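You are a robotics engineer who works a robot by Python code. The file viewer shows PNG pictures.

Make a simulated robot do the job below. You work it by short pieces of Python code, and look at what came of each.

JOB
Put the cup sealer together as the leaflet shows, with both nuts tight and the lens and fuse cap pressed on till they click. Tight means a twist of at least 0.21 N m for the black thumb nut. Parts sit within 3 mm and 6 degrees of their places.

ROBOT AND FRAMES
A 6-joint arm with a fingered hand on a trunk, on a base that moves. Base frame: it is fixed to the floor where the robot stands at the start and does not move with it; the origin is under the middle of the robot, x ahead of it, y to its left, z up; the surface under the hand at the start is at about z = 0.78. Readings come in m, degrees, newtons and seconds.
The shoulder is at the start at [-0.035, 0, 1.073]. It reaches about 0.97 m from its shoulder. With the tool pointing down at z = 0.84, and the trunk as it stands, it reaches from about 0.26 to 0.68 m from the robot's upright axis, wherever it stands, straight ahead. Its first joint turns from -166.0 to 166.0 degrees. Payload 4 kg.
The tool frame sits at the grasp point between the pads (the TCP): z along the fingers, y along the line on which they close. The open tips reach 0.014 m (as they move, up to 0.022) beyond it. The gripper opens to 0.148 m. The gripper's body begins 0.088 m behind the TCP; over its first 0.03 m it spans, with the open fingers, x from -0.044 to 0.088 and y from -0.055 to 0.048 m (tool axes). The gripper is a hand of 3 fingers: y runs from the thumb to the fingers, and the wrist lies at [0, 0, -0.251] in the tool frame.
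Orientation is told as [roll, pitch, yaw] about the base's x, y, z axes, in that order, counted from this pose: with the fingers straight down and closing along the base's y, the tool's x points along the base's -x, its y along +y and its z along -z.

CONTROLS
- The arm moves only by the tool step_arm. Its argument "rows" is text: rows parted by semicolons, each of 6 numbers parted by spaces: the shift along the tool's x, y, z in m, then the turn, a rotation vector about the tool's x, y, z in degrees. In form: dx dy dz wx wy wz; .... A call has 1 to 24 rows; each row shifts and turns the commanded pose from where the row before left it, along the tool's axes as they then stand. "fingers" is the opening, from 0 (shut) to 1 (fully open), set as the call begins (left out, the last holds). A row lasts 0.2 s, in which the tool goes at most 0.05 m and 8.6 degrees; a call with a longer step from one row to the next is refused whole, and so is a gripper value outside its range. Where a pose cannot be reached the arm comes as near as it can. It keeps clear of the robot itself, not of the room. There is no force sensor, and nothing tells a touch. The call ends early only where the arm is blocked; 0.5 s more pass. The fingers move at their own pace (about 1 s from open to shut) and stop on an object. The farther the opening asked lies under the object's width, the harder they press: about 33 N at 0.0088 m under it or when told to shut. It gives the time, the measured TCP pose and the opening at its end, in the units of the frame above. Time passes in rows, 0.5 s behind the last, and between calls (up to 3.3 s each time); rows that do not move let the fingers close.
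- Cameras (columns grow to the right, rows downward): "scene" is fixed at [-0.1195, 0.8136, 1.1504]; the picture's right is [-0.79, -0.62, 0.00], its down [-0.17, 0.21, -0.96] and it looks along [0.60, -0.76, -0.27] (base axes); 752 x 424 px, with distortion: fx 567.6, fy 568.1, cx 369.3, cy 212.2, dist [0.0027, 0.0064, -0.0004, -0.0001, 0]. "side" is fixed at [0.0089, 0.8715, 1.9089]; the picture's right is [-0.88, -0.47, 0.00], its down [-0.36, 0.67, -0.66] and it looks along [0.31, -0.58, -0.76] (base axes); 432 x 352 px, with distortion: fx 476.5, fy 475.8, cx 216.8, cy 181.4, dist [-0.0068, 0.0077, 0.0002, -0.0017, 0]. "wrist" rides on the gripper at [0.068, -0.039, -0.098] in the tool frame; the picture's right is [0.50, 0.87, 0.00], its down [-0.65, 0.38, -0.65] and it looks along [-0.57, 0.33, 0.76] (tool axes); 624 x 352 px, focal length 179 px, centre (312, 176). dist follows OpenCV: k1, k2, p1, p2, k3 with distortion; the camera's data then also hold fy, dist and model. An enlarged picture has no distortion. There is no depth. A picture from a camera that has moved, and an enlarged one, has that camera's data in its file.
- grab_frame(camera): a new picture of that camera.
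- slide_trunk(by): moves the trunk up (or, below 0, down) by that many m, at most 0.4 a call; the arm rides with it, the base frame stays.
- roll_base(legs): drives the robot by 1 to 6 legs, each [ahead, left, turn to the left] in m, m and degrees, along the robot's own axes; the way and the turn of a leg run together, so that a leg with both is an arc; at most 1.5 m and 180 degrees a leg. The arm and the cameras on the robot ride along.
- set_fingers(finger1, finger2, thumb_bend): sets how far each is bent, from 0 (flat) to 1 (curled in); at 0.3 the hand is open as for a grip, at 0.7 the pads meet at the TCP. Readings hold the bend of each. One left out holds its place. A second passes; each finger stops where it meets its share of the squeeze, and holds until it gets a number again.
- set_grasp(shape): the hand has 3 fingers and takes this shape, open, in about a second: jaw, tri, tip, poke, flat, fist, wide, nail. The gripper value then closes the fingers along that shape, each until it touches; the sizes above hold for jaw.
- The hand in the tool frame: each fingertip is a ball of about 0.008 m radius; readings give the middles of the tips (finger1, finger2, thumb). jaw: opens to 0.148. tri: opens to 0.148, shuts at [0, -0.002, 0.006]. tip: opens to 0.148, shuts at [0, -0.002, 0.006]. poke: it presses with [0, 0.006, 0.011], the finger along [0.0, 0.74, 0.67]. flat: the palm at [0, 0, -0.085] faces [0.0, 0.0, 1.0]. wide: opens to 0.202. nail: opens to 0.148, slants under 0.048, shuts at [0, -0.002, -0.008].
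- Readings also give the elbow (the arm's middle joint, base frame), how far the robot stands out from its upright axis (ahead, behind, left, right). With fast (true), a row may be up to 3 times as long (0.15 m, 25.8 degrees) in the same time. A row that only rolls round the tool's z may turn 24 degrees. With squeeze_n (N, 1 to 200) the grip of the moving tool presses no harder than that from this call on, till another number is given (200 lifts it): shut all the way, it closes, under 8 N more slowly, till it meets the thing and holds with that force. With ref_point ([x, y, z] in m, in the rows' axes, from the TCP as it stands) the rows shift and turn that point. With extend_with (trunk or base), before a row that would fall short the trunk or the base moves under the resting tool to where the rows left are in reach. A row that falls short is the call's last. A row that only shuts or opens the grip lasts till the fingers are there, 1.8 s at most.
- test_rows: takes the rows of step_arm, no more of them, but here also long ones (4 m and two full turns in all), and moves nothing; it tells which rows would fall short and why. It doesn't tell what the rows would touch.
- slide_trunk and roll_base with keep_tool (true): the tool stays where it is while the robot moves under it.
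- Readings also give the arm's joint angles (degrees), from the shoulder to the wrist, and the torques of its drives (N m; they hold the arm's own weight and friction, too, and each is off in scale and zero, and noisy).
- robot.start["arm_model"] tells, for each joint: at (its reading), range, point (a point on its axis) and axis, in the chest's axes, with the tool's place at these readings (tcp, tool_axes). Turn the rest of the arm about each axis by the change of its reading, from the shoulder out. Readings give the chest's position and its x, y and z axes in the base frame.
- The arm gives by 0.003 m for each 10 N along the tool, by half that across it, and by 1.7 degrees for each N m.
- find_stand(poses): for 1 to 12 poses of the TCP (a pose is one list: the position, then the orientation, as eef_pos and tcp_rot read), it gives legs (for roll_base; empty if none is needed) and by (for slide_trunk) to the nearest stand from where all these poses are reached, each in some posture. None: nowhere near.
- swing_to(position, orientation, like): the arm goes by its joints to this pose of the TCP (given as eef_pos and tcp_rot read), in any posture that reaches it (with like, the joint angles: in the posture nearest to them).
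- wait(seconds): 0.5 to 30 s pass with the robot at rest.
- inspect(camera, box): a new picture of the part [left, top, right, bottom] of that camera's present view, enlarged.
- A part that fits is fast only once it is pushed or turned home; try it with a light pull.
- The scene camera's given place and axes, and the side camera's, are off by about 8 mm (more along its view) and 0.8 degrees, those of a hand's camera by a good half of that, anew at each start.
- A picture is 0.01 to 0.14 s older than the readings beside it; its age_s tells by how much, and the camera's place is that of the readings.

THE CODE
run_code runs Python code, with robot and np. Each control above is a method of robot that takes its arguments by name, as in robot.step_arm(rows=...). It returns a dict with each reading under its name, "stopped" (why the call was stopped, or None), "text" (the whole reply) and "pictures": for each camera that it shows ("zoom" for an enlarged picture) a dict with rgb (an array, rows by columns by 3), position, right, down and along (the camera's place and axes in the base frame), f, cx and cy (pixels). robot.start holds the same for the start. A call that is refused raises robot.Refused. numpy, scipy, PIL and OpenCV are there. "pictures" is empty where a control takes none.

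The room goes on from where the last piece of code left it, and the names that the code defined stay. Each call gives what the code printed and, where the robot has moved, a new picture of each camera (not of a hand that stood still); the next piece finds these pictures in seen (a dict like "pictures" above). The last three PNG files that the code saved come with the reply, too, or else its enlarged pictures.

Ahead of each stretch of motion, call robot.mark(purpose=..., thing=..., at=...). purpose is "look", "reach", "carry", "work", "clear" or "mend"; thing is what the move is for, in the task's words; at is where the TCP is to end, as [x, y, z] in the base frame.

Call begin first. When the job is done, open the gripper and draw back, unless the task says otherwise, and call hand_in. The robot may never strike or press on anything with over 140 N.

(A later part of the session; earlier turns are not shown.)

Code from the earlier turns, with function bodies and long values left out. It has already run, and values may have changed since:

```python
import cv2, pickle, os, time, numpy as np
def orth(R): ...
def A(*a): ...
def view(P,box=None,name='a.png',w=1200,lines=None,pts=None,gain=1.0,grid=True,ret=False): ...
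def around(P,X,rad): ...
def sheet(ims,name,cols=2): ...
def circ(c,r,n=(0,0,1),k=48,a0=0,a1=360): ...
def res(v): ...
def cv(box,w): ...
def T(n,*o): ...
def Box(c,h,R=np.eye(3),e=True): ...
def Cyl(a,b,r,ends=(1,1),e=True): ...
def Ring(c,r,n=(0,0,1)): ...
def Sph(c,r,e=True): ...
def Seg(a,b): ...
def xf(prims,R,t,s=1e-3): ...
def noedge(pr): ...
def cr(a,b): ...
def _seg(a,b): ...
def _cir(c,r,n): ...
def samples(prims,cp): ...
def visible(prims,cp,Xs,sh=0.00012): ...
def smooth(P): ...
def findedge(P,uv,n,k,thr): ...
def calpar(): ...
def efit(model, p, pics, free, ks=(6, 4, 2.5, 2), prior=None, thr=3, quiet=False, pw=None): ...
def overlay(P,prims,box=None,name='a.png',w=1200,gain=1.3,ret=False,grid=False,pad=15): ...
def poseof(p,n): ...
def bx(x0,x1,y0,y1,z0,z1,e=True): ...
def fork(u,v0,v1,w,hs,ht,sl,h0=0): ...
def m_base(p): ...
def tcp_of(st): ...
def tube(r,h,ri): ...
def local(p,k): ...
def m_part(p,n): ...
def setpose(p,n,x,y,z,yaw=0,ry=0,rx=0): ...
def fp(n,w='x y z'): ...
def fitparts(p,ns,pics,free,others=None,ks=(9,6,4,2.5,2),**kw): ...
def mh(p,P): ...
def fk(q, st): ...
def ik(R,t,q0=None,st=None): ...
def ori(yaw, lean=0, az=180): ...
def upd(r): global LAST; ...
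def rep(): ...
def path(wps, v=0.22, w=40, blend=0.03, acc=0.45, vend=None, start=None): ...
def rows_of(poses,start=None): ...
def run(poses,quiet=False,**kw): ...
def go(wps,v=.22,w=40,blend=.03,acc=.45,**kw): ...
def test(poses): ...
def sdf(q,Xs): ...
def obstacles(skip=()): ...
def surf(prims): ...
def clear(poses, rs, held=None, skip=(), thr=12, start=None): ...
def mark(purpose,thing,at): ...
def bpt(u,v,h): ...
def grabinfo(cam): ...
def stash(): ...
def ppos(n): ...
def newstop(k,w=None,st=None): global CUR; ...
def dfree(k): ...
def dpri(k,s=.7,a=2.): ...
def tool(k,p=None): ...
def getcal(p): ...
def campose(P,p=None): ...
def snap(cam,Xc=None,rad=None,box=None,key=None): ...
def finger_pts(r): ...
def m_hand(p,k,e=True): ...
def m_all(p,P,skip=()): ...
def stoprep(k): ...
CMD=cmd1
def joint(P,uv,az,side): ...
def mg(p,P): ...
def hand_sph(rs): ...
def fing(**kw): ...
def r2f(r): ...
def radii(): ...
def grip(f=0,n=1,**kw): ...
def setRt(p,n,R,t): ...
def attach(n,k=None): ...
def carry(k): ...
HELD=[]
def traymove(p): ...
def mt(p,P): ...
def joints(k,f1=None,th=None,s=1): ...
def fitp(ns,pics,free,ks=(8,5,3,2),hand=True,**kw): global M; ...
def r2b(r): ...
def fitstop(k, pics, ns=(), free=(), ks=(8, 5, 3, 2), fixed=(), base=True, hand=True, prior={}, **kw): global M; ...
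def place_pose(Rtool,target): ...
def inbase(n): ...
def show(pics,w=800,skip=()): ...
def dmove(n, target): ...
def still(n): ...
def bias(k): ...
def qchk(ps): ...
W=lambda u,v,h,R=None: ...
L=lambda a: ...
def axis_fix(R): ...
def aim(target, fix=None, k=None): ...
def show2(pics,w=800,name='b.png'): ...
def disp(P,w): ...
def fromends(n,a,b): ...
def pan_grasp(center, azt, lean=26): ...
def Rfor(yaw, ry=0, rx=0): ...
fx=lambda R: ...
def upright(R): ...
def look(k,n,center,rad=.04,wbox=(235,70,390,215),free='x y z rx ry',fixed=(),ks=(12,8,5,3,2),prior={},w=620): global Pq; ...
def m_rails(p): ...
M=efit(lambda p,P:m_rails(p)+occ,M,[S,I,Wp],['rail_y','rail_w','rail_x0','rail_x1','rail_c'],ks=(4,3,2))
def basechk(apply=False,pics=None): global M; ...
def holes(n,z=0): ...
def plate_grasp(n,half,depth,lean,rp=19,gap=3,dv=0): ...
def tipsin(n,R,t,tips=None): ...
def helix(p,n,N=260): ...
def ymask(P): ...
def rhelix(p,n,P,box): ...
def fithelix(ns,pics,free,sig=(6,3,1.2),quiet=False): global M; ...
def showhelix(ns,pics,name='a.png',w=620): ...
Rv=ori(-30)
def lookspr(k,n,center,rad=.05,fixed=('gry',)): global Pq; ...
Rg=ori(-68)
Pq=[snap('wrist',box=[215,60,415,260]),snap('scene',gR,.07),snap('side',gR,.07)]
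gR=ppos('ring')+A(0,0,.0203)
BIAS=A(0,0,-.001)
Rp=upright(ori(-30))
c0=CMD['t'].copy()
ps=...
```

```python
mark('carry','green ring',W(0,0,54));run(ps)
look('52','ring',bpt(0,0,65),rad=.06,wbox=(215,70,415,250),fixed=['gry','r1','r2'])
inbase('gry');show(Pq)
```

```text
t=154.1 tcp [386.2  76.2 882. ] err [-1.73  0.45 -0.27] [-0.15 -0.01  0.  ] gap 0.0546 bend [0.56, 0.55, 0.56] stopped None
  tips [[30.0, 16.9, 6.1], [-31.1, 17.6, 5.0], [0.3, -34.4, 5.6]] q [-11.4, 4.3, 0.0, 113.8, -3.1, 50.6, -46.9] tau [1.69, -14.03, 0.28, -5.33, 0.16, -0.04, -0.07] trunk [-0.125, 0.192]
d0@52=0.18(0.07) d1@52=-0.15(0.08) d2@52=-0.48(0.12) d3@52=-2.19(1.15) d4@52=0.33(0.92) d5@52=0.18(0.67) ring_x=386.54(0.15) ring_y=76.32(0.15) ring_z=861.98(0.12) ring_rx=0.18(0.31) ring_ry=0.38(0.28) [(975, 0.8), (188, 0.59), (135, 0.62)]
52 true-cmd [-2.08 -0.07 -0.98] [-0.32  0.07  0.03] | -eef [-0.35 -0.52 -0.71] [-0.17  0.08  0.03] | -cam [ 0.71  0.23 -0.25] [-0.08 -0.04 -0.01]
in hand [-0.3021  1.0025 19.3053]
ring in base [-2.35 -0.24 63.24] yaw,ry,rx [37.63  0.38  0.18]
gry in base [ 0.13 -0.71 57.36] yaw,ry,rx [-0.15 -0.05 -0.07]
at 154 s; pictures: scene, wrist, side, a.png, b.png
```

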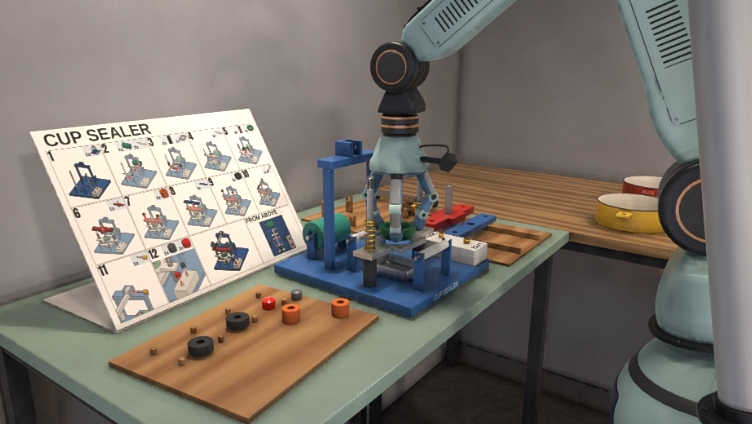

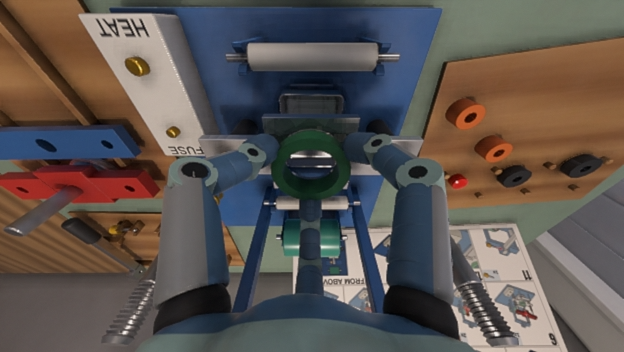

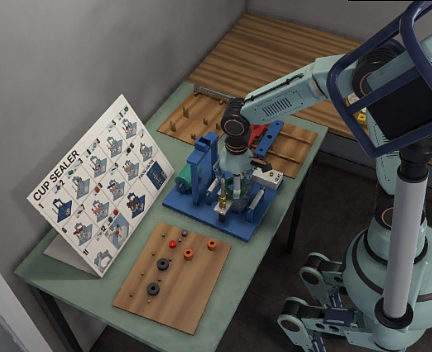

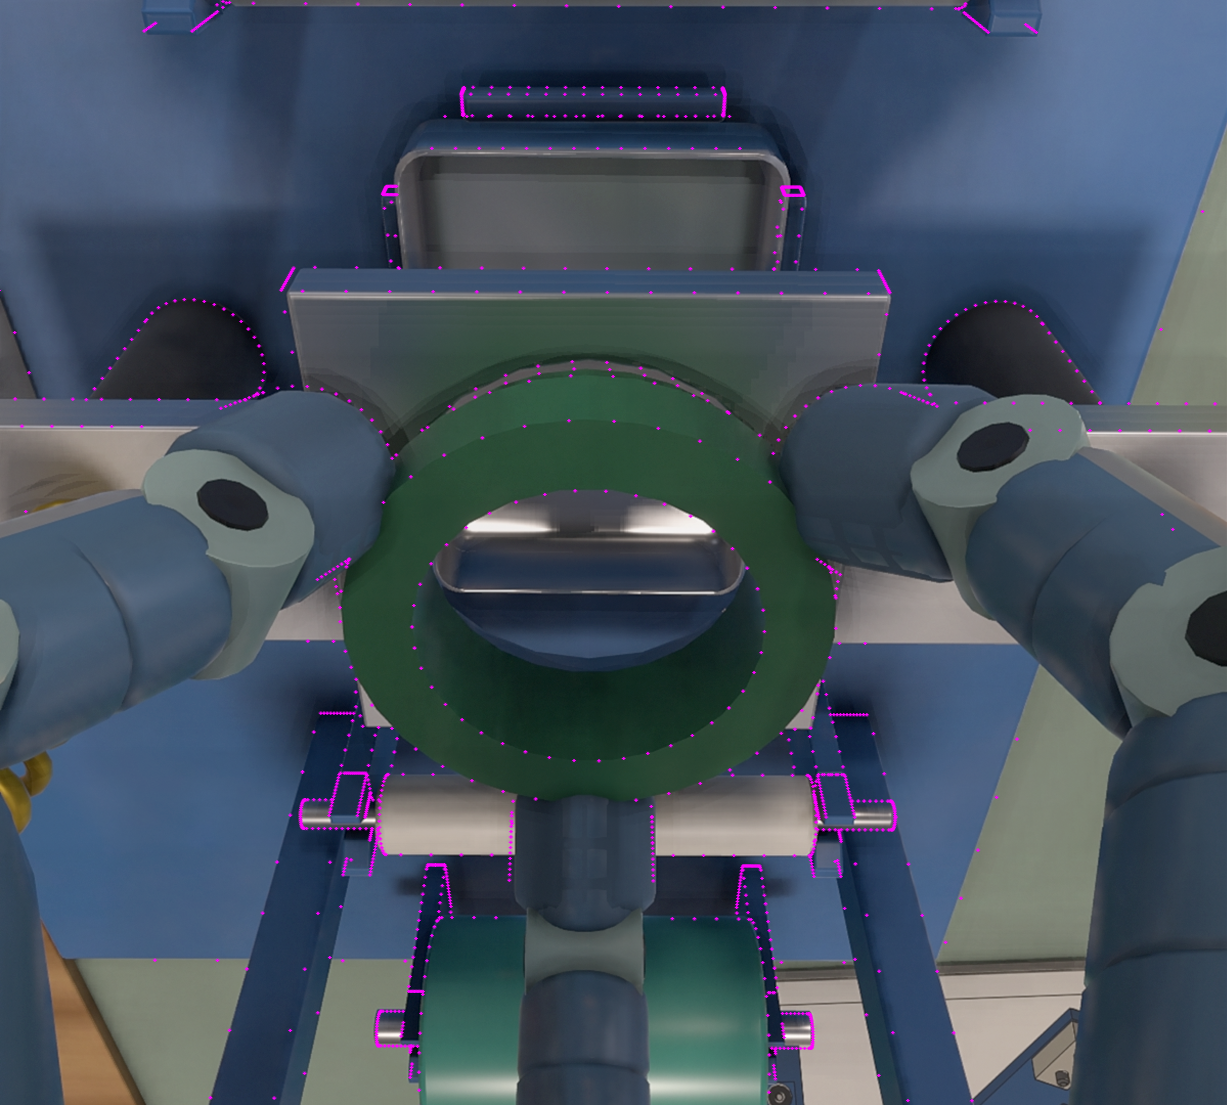

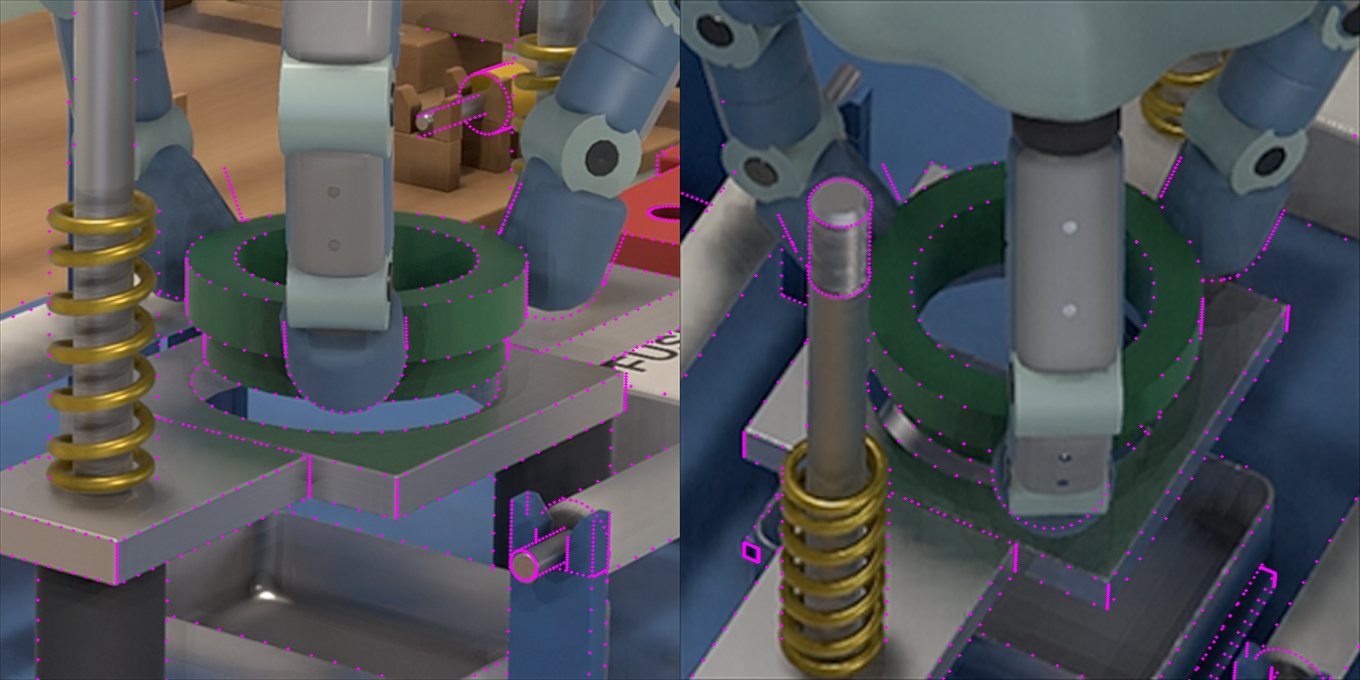

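```python
t1,R1=aim((0.1,-.6,59.3))
go([(t1,R1)],v=.02)
newstop('53');carry('53')
Pq=[snap('wrist',box=[215,70,415,250]),snap('scene',bpt(0,0,62),.06),snap('side',bpt(0,0,62),.06)]
fitstop('53',Pq,['ring','gry'],fp('ring','x y z rx ry')+fp('gry','x y'),fixed=['r1','r2'],ks=(8,5,3,2))
attach('ring','53');print(HELD[2]*1e3,inbase('ring')-inbase('gry'));show2(Pq[1:])
```

```text
t=154.8 tcp [389.2  75.6 878.9] err [-1.19  0.21  0.57] [-0.1   0.08  0.  ] gap 0.0546 bend [0.56, 0.55, 0.56] stopped None
  tips [[29.8, 18.6, 5.8], [-31.1, 17.6, 5.0], [-0.7, -33.6, 4.9]] q [-11.3, 5.1, 0.0, 113.4, -3.1, 50.2, -47.0] tau [1.43, -15.12, 0.19, -4.96, 0.1, 0.09, -0.05] trunk [-0.125, 0.192]
d0@53=-0.50(0.08) d1@53=0.47(0.08) d2@53=-0.02(0.12) d3@53=-0.78(1.14) d4@53=-0.77(0.95) d5@53=1.30(0.66) ring_x=389.75(0.14) ring_y=76.16(0.14) ring_z=858.41(0.12) ring_rx=0.18(0.30) ring_ry=0.48(0.29) gry_x=389.07(0.07) gry_y=75.86(0.11) [(971, 0.8), (391, 0.58), (307, 0.35)]
53 true-cmd [-1.79  0.   -0.24] [-0.19  0.1   0.11] | -eef [-0.61 -0.2  -0.81] [-0.1   0.02  0.11] | -cam [-0.39  1.15  0.77] [ 0.01 -0.11  0.04]
ring in base [ 0.86 -0.41 59.67] yaw,ry,rx [37.64  0.48  0.18]
gry in base [ 0.18 -0.71 57.36] yaw,ry,rx [-0.15 -0.05 -0.07]
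[-0.6802  1.3094 19.6711] [0.6849 0.3001 2.3076]
at 155 s; pictures: scene, wrist, side, b.png
```

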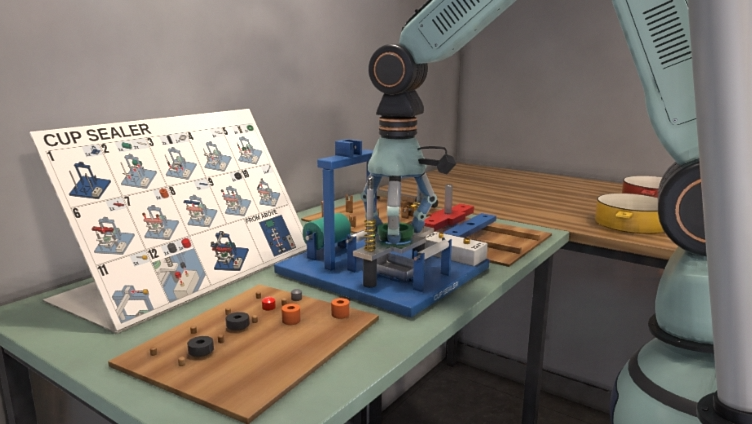

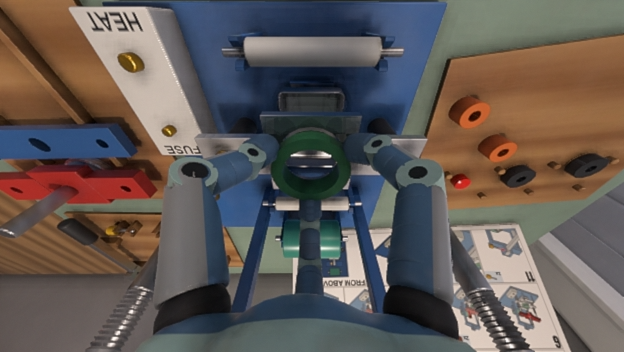

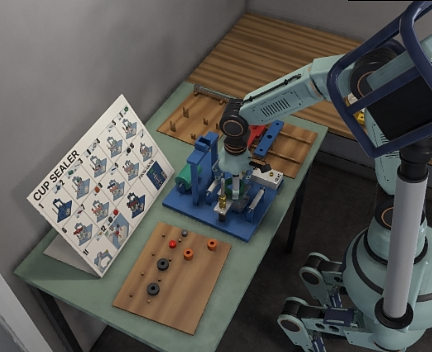

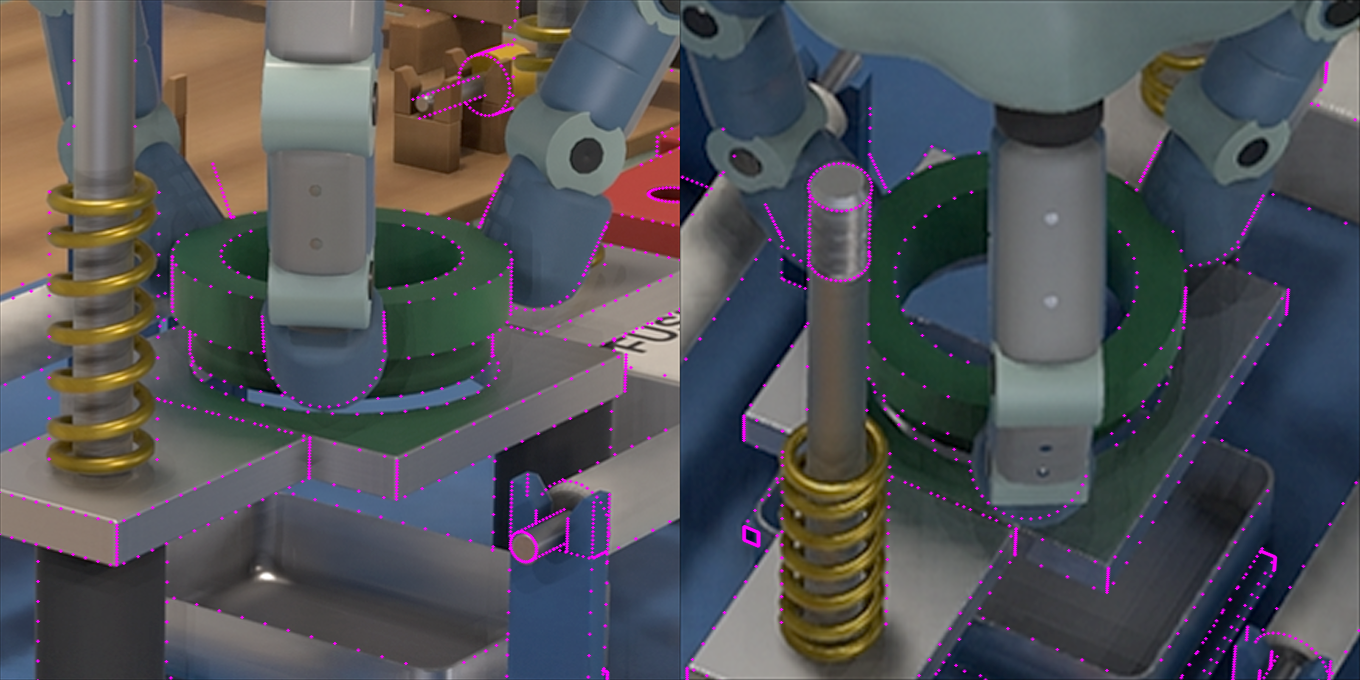

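```python
t1,R1=aim((0.25,-.7,58.8));t2,_=aim((0.25,-.7,54.8))
run([(t1,R1),((t1+t2)/2,R1),(t2,R1)])
newstop('54');carry('54')
Pq=[snap('wrist',box=[215,70,415,250]),snap('scene',bpt(0,0,62),.06),snap('side',bpt(0,0,62),.06)]
fitstop('54',Pq,['ring','gry'],fp('ring','x y z rx ry')+fp('gry','x y'),fixed=['r1','r2'],ks=(12,8,5,3,2))
attach('ring','54');print(HELD[2]*1e3,inbase('ring')-inbase('gry'));show2(Pq[1:])
```

```text
t=155.8 tcp [389.5  76.6 872.9] err [-0.28  1.5  -0.56] [-0.1   0.08  0.  ] gap 0.0546 bend [0.56, 0.55, 0.56] stopped None
  tips [[29.8, 18.6, 5.8], [-31.1, 17.6, 5.0], [-0.4, -32.9, 5.2]] q [-11.1, 5.5, 0.0, 113.8, -3.1, 49.4, -47.1] tau [1.33, -14.8, 0.2, -4.76, 0.04, -0.02, 0.0] trunk [-0.125, 0.192]
d0@54=-1.01(0.07) d1@54=-0.65(0.08) d2@54=-0.21(0.11) d3@54=-1.03(1.13) d4@54=-0.54(0.95) d5@54=0.64(0.64) ring_x=389.75(0.14) ring_y=75.39(0.13) ring_z=853.37(0.12) ring_rx=0.03(0.31) ring_ry=0.52(0.29) gry_x=389.10(0.07) gry_y=75.81(0.10) [(957, 0.75), (358, 0.63), (287, 0.33)]
54 true-cmd [-1.19 -0.52 -0.37] [-0.19  0.08  0.05] | -eef [-0.92 -2.02  0.19] [-0.09  0.    0.05] | -cam [-1.1   0.72 -0.61] [-0.02 -0.07  0.02]
ring in base [ 0.86 -1.19 54.63] yaw,ry,rx [37.55  0.52  0.03]
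gry in base [ 0.21 -0.76 57.36] yaw,ry,rx [-0.15 -0.05 -0.07]
[-0.6634  1.3448 19.7136] [ 0.6445 -0.422  -2.7314]
at 156 s; pictures: scene, wrist, side, b.png
```

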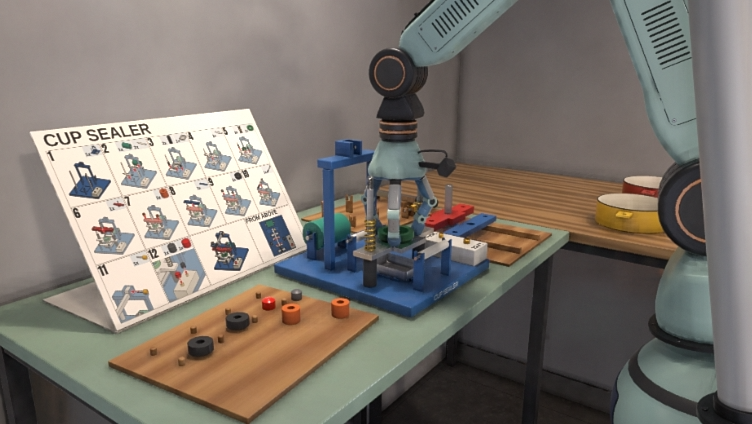

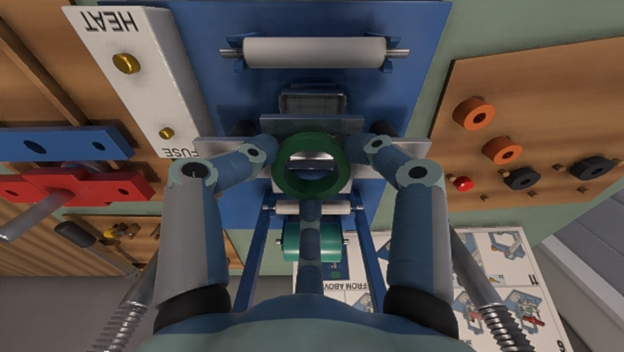

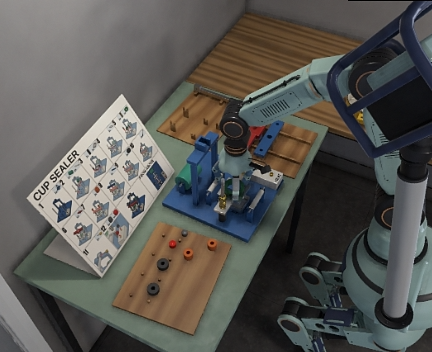

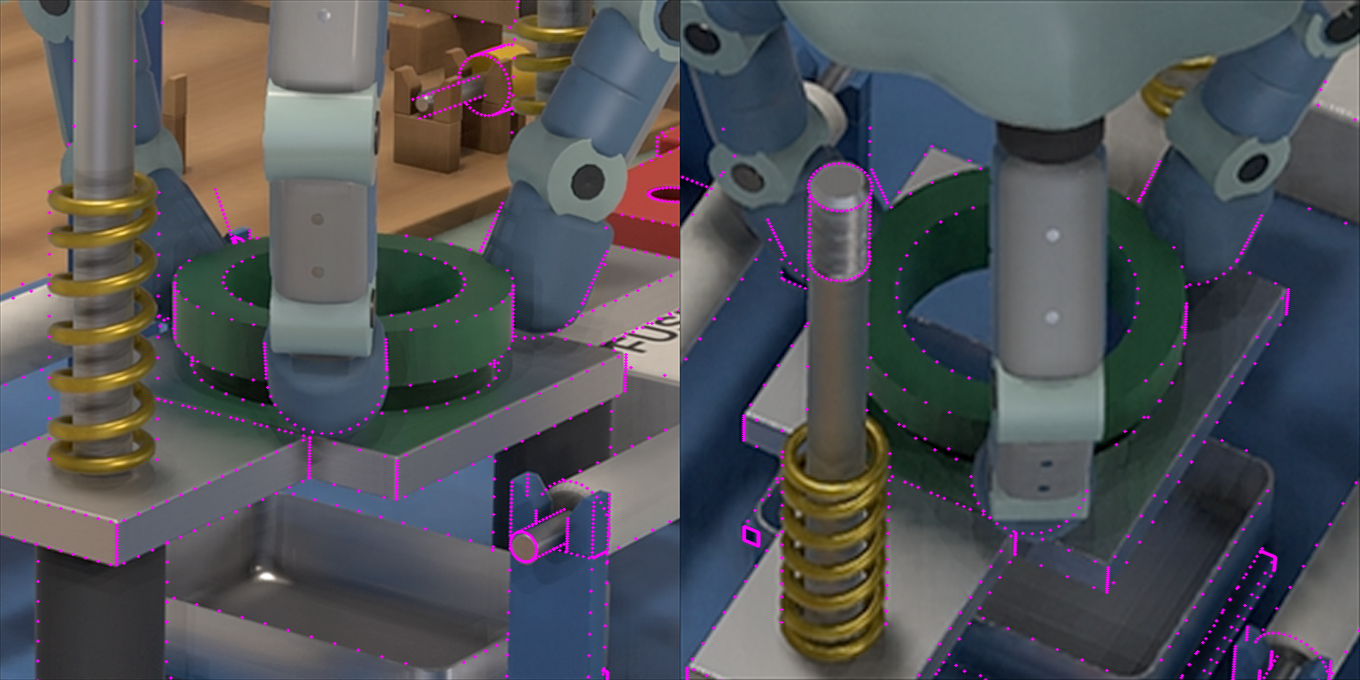

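```python
mark('clear','green ring',CMD['t'])
grip(r2f(41.5));HELD.clear();setRt(M,'ring',np.eye(3),bpt(0.3,-.7,49.4))
look('55','ring',bpt(0,0,62),rad=.06,wbox=(215,70,415,250),fixed=['gry','r1','r2'])
print(radii())
Pr=[snap('scene',ppos('red')+A(0,0,.01),.11,key='a1'),snap('side',ppos('red'),.11,key='a2'),snap('wrist',box=[0,110,190,260],key='a3')]
old=dict(M);fitp(['red','blu'],Pr,fp('red','x y z yaw')+fp('blu','x y z yaw'),ks=(8,5,3,2));print({k:round(M[k]-old[k],2) for k in M if abs(M[k]-old[k])>.01})
sheet([overlay(P,m_all(M,P),[0,0,P['rgb'].shape[1],P['rgb'].shape[0]],w=900,ret=True,gain=1.6) for P in Pr],'b.png',2)
```

```text
t=156.8 tcp [389.7  76.7 873.1] err [-0.08  1.6  -0.36] [-0.15 -0.01  0.  ] gap 0.0678 bend [0.52, 0.52, 0.52] stopped None
  tips [[36.5, 20.7, 5.7], [-36.4, 21.1, 5.6], [0.3, -42.6, 5.6]] q [-11.1, 5.5, 0.0, 113.8, -3.1, 49.4, -47.1] tau [1.28, -14.82, 0.55, -4.97, 0.13, 0.05, -0.08] trunk [-0.125, 0.192]
d0@55=-0.47(0.09) d1@55=-0.58(0.07) d2@55=-0.81(0.11) d3@55=-1.73(1.19) d4@55=0.13(1.04) d5@55=0.45(0.69) ring_x=390.10(0.14) ring_y=75.67(0.12) ring_z=848.58(0.12) ring_rx=-0.02(0.33) ring_ry=0.03(0.30) [(929, 0.73), (165, 0.44), (149, 0.52)]
55 true-cmd [-0.47 -0.35 -0.74] [-0.25  0.05  0.04] | -eef [-0.39 -1.95 -0.38] [-0.1   0.07  0.04] | -cam [-0.54  0.78 -1.24] [-0.09 -0.05  0.01]
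ring in base [ 1.2  -0.91 49.84] yaw,ry,rx [-0.21  0.03 -0.02]
[42.0, 42.1, 42.6]
red_x=463.43(0.17) red_y=-223.63(0.30) red_z=820.45(0.14) red_yaw=1.44(0.07) blu_x=407.13(0.12) blu_y=-222.04(0.25) blu_z=808.23(0.14) blu_yaw=1.63(0.07) [(560, 0.44), (405, 0.37), (489, 0.77)]
{'blu_x': np.float64(0.17), 'blu_y': np.float64(-0.11), 'blu_z': np.float64(-0.11), 'blu_yaw': np.float64(-0.04), 'red_x': np.float64(-0.25), 'red_y': np.float64(1.0), 'red_z': np.float64(0.2), 'red_yaw': np.float64(-0.07)}
at 157 s; pictures: scene, wrist, side, a.png, b.png
```

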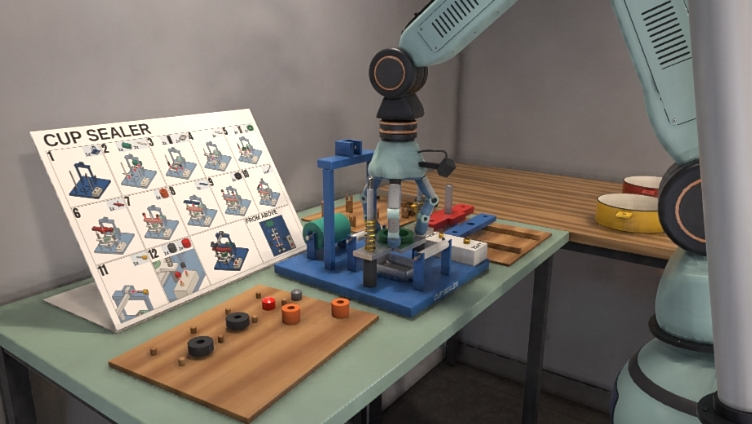

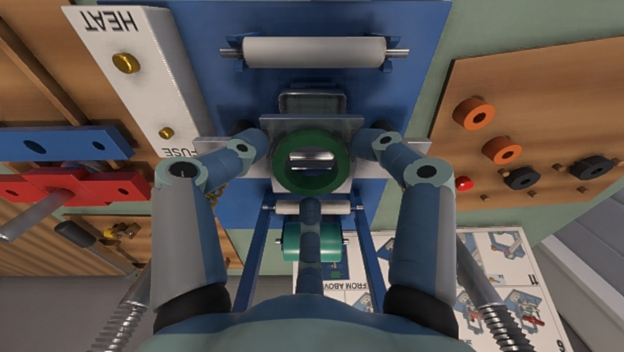

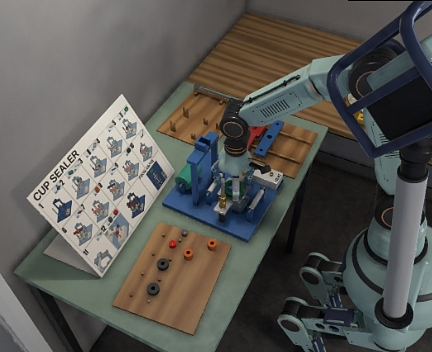

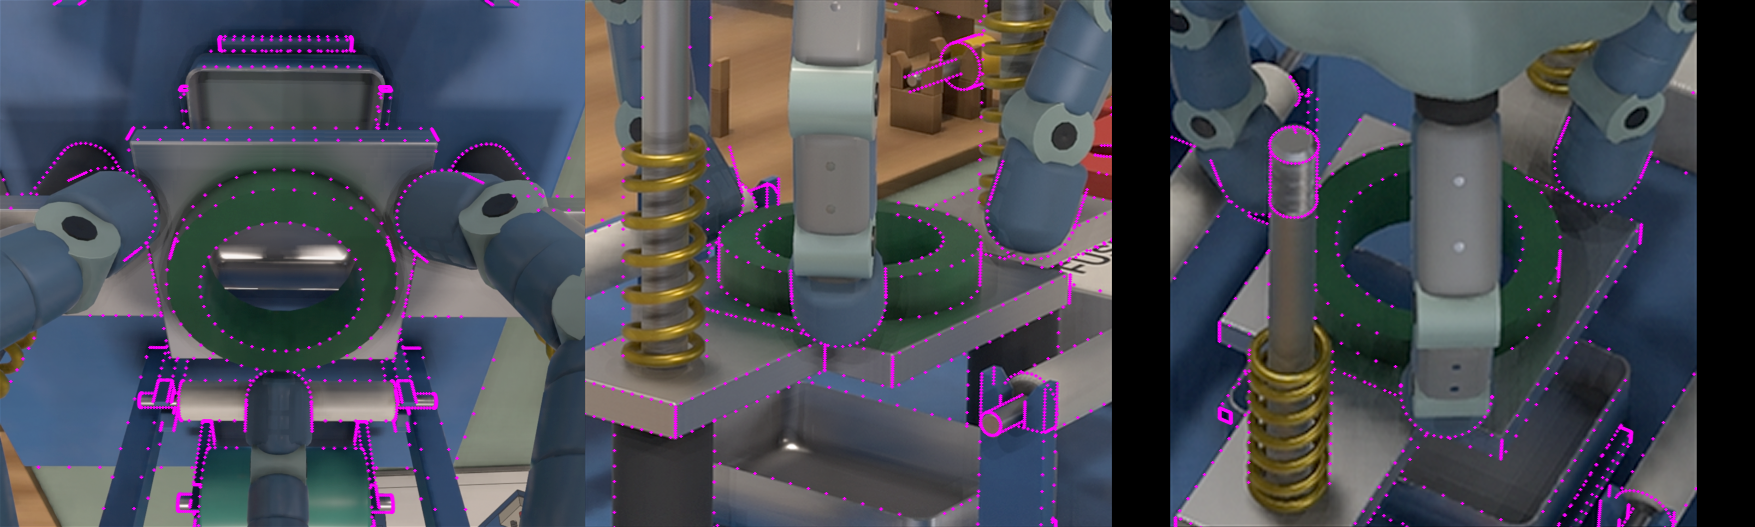

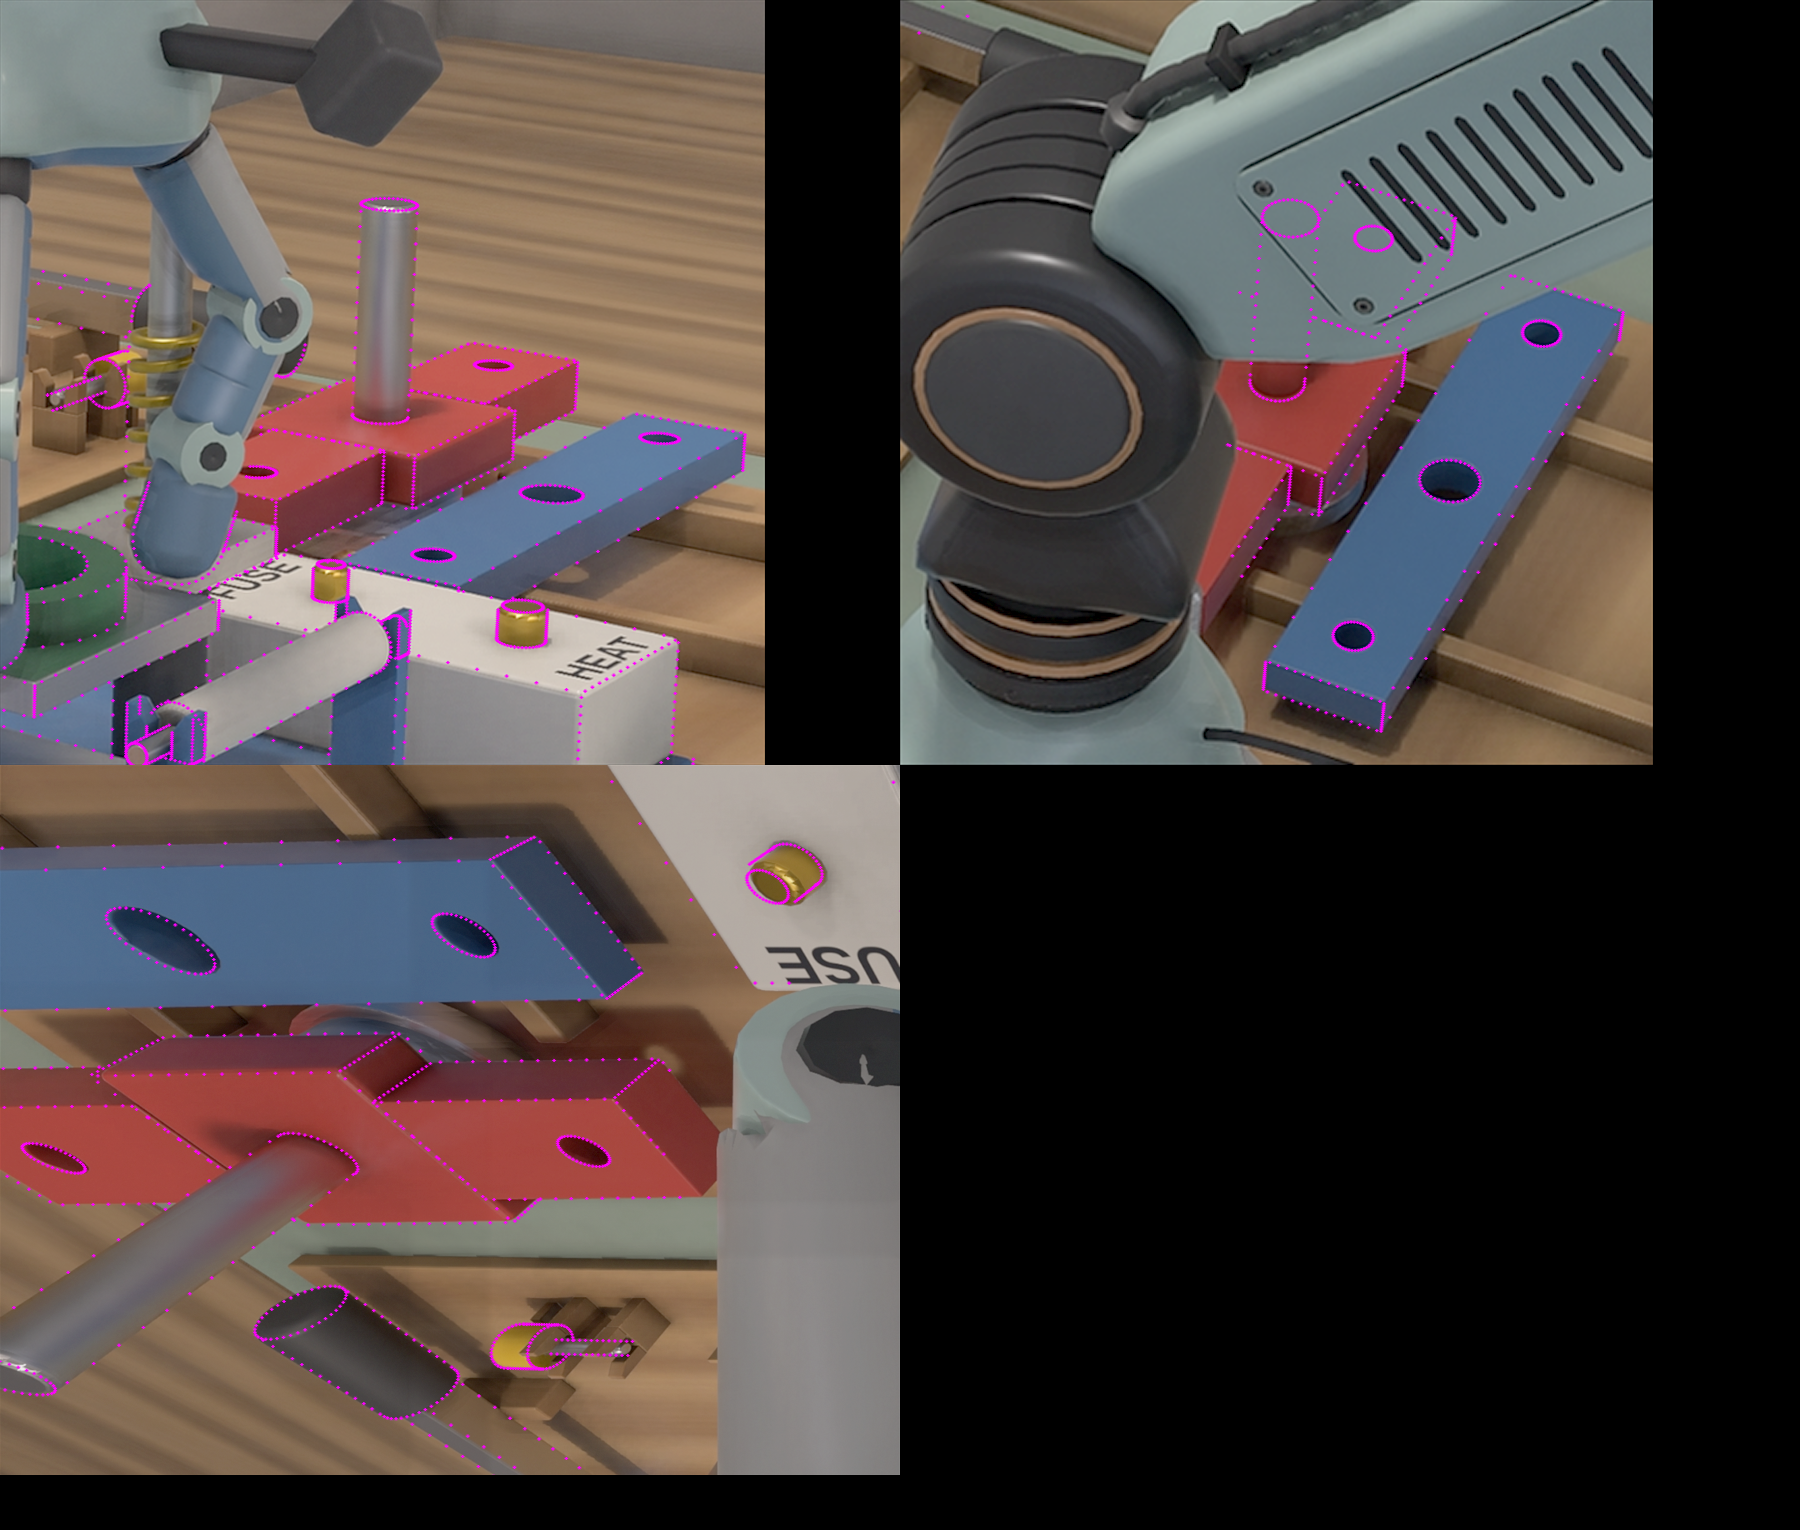

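```python
M['red_y']=-224.3
gP=ppos('red')+A(0,0,.040);c0=CMD['t'].copy()
ps=path([(c0+A(0,0,.02),None,.1),(bpt(-8,0,120),Rv),(bpt(-8,0,215),Rv),(bpt(5,-140,215),Rv),(gP+A(-.005,.01,.1),Rv),(gP+A(0,0,.05),Rv)],blend=[.008,.02,.03,.05,.03])
clear(ps,radii(),thr=16);qchk(ps)
```

```text
rows 14 near: ['ring/pad150 5.3 @0.5', 'gry/pad30 6.9 @0.5', 'r2/pad150 7.2 @0.5', 'base80/knuckle150 13.1 @2.5', 'sprB/mid270 14.7 @0.5', 'base40/knuckle270 15.7 @0.5', 'base41/palm-95 15.9 @0.5']
q min [-12.  -5.  -0.  85.  -3.  51. -89.   0.] max [ 27.  19.   0. 113.   6.  71. -47.   0.] max step [7. 5. 0. 5. 1. 7. 7. 0.]
at 157 s; pictures: none, as the robot has not moved
```

```python
mark('reach','red platen',gP);run(ps)
newstop('56')
Pq=[snap('wrist',box=[180,40,450,240]),snap('scene',ppos('red')+A(0,0,.04),.11),snap('side',ppos('red')+A(0,0,.03),.11)]
fitstop('56',Pq,['red'],fp('red','x y z yaw'),fixed=['blu'],ks=(12,8,5,3,2))
gP=ppos('red')+A(0,0,.040);print((tool('56')[1]-gP)*1e3,radii());show(Pq)
```

```text
t=160.0 tcp [ 462.1 -221.3  912. ] err [-1.33  3.    1.55] [-0. -0.  0.] gap 0.0678 bend [0.52, 0.52, 0.52] stopped None
  tips [[36.5, 20.7, 5.7], [-36.4, 21.1, 5.6], [0.3, -42.6, 5.6]] q [26.2, 19.1, 0.0, 86.3, 5.7, 64.1, -88.3] tau [3.1, -18.94, 0.44, -5.69, 0.06, -0.09, 0.02] trunk [-0.125, 0.192]
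d0@56=1.39(0.11) d1@56=-0.26(0.16) d2@56=0.03(0.13) d3@56=-2.41(1.19) d4@56=4.23(1.10) d5@56=0.90(0.85) red_x=463.83(0.08) red_y=-224.63(0.10) red_z=820.28(0.08) red_yaw=1.47(0.06) [(654, 0.62), (517, 0.49), (530, 0.45)]
56 true-cmd [-0.18  2.07  1.42] [-0.19  0.29  0.07] | -eef [ 1.16 -0.93 -0.13] [-0.19  0.29  0.07] | -cam [1.62 0.4  0.19] [-0.09  0.2   0.04]
[-0.57    2.403  51.5863] [42.0, 42.1, 42.6]
at 160 s; pictures: scene, wrist, side, a.png, b.png
```

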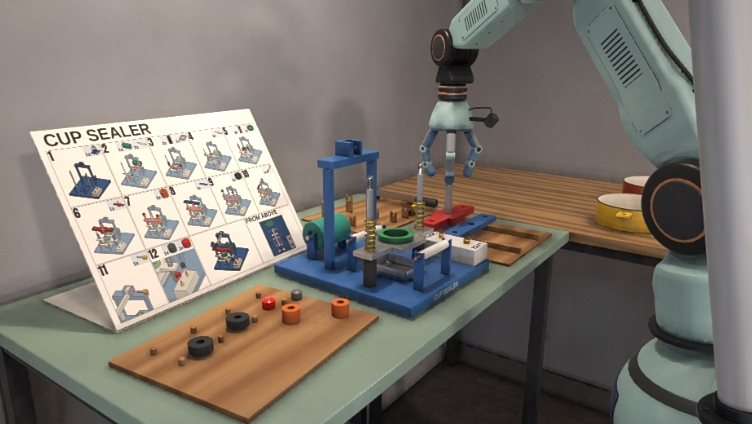

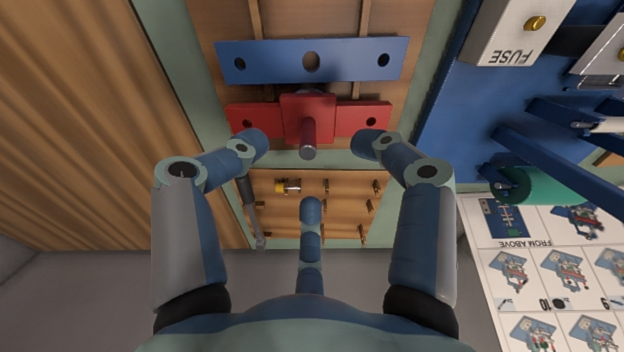

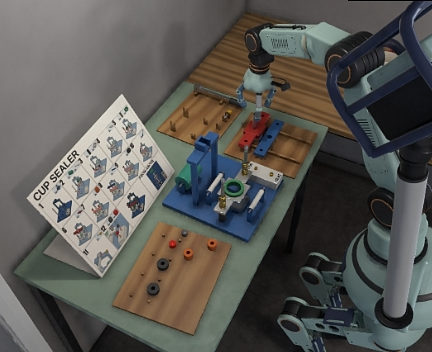

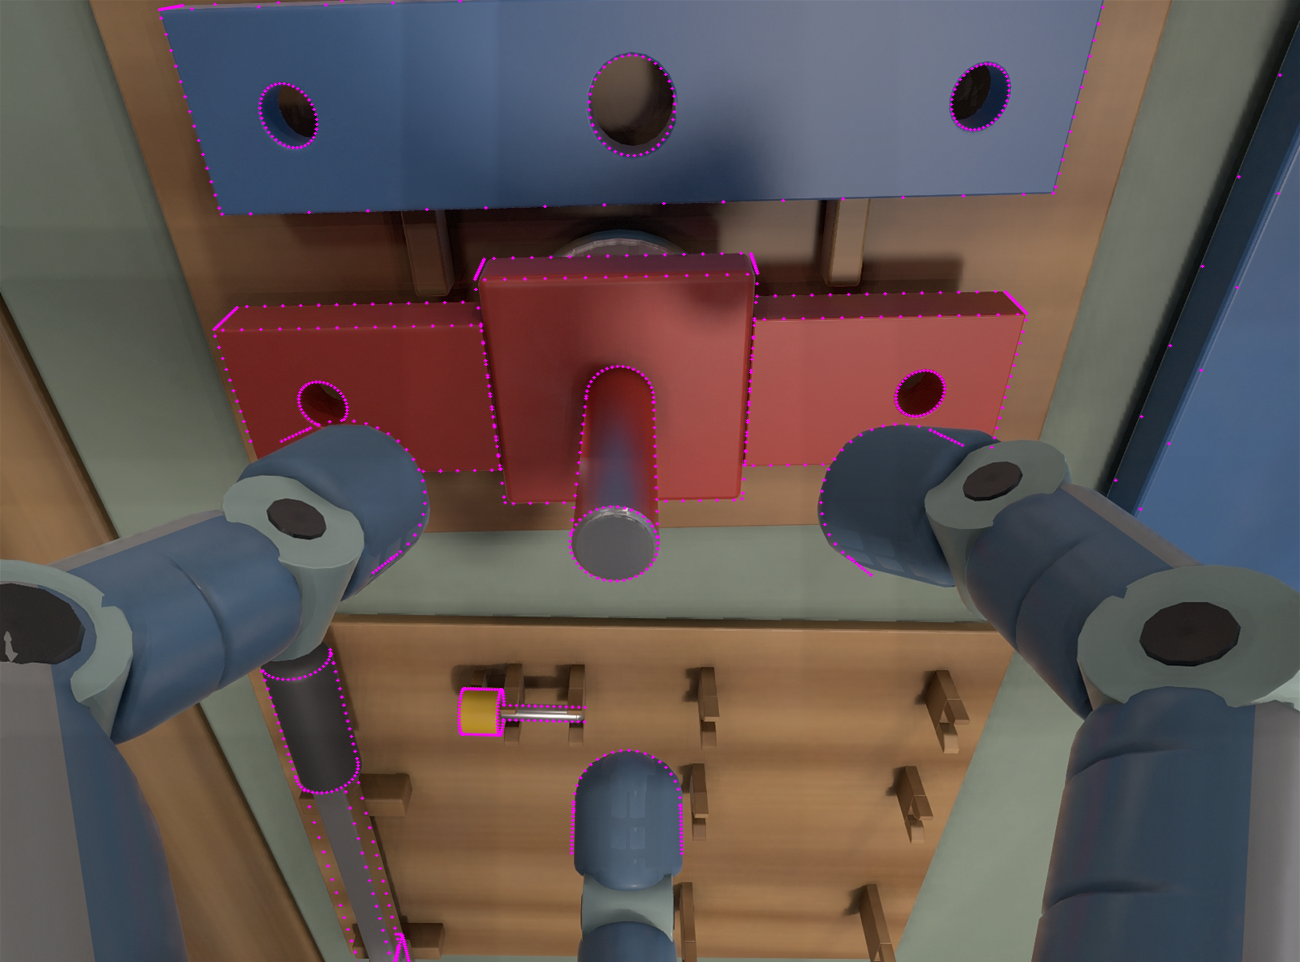

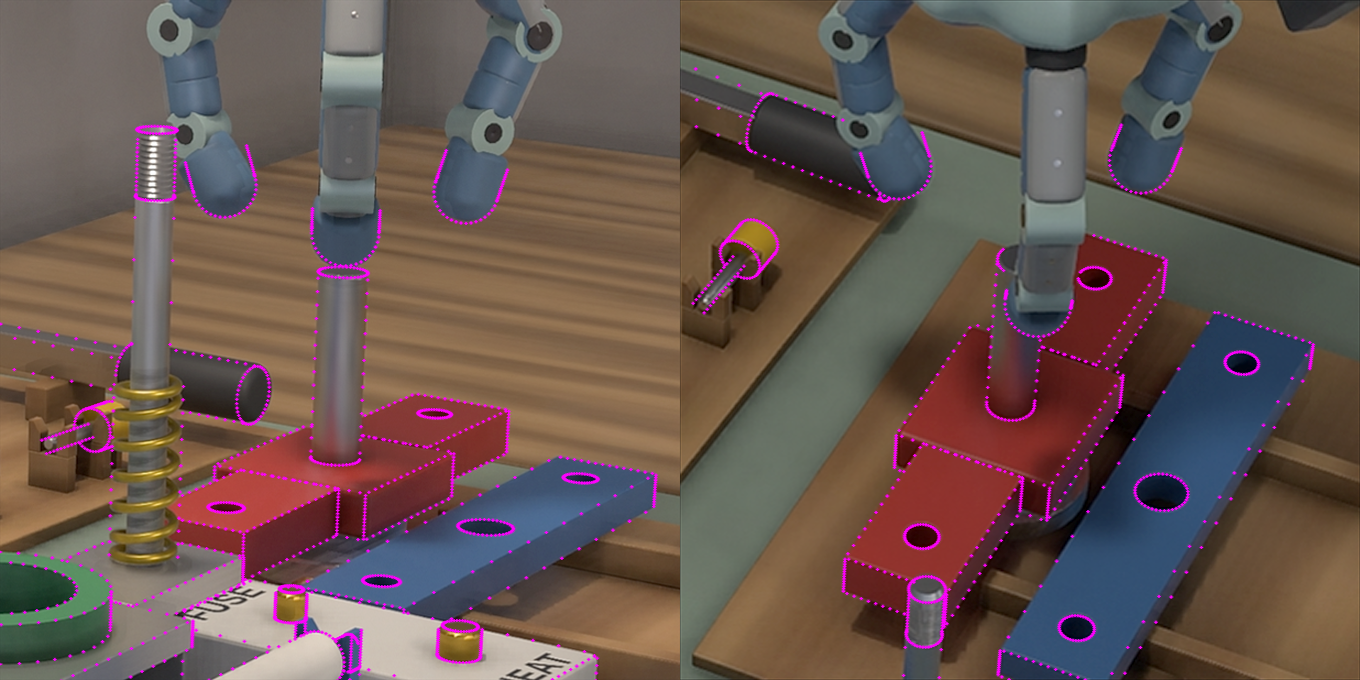

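```python
go([(gP-bias('56')*A(1,.85,.6),Rv)],v=.07,fingers=r2f(25))
newstop('57')
Pq=[snap('wrist',box=[180,40,450,240]),snap('scene',ppos('red')+A(0,0,.03),.08),snap('side',ppos('red')+A(0,0,.03),.08)]
fitstop('57',Pq,fixed=['blu','red'],ks=(12,8,5,3,2))
print((tool('57')[1]-gP)*1e3,radii());show2(Pq,w=600)
```

```text
t=161.5 tcp [ 463.6 -225.1  859.4] err [-0.4   1.29 -0.03] [0. 0. 0.] gap 0.0332 bend [0.62, 0.62, 0.61] stopped None
  tips [[19.7, 11.3, 4.9], [-20.1, 11.8, 4.6], [-0.3, -23.4, 6.6]] q [26.0, 22.6, 0.0, 89.7, 6.0, 57.2, -88.8] tau [3.12, -19.87, 0.19, -4.9, 0.01, -0.06, -0.05] trunk [-0.125, 0.192]
d0@57=0.14(0.08) d1@57=-0.59(0.06) d2@57=0.41(0.10) d3@57=-1.41(0.93) d4@57=1.32(1.47) d5@57=0.88(0.65) [(591, 0.66), (94, 0.88), (73, 0.74)]
57 true-cmd [-0.35  0.43  0.36] [-0.14  0.12  0.07] | -eef [ 0.05 -0.86  0.4 ] [-0.14  0.12  0.07] | -cam [ 0.23 -0.32  0.43] [-0.02  0.03  0.03]
[-0.1758 -1.331  -0.4868] [22.7, 23.3, 23.4]
at 161 s; pictures: scene, wrist, side, b.png
```

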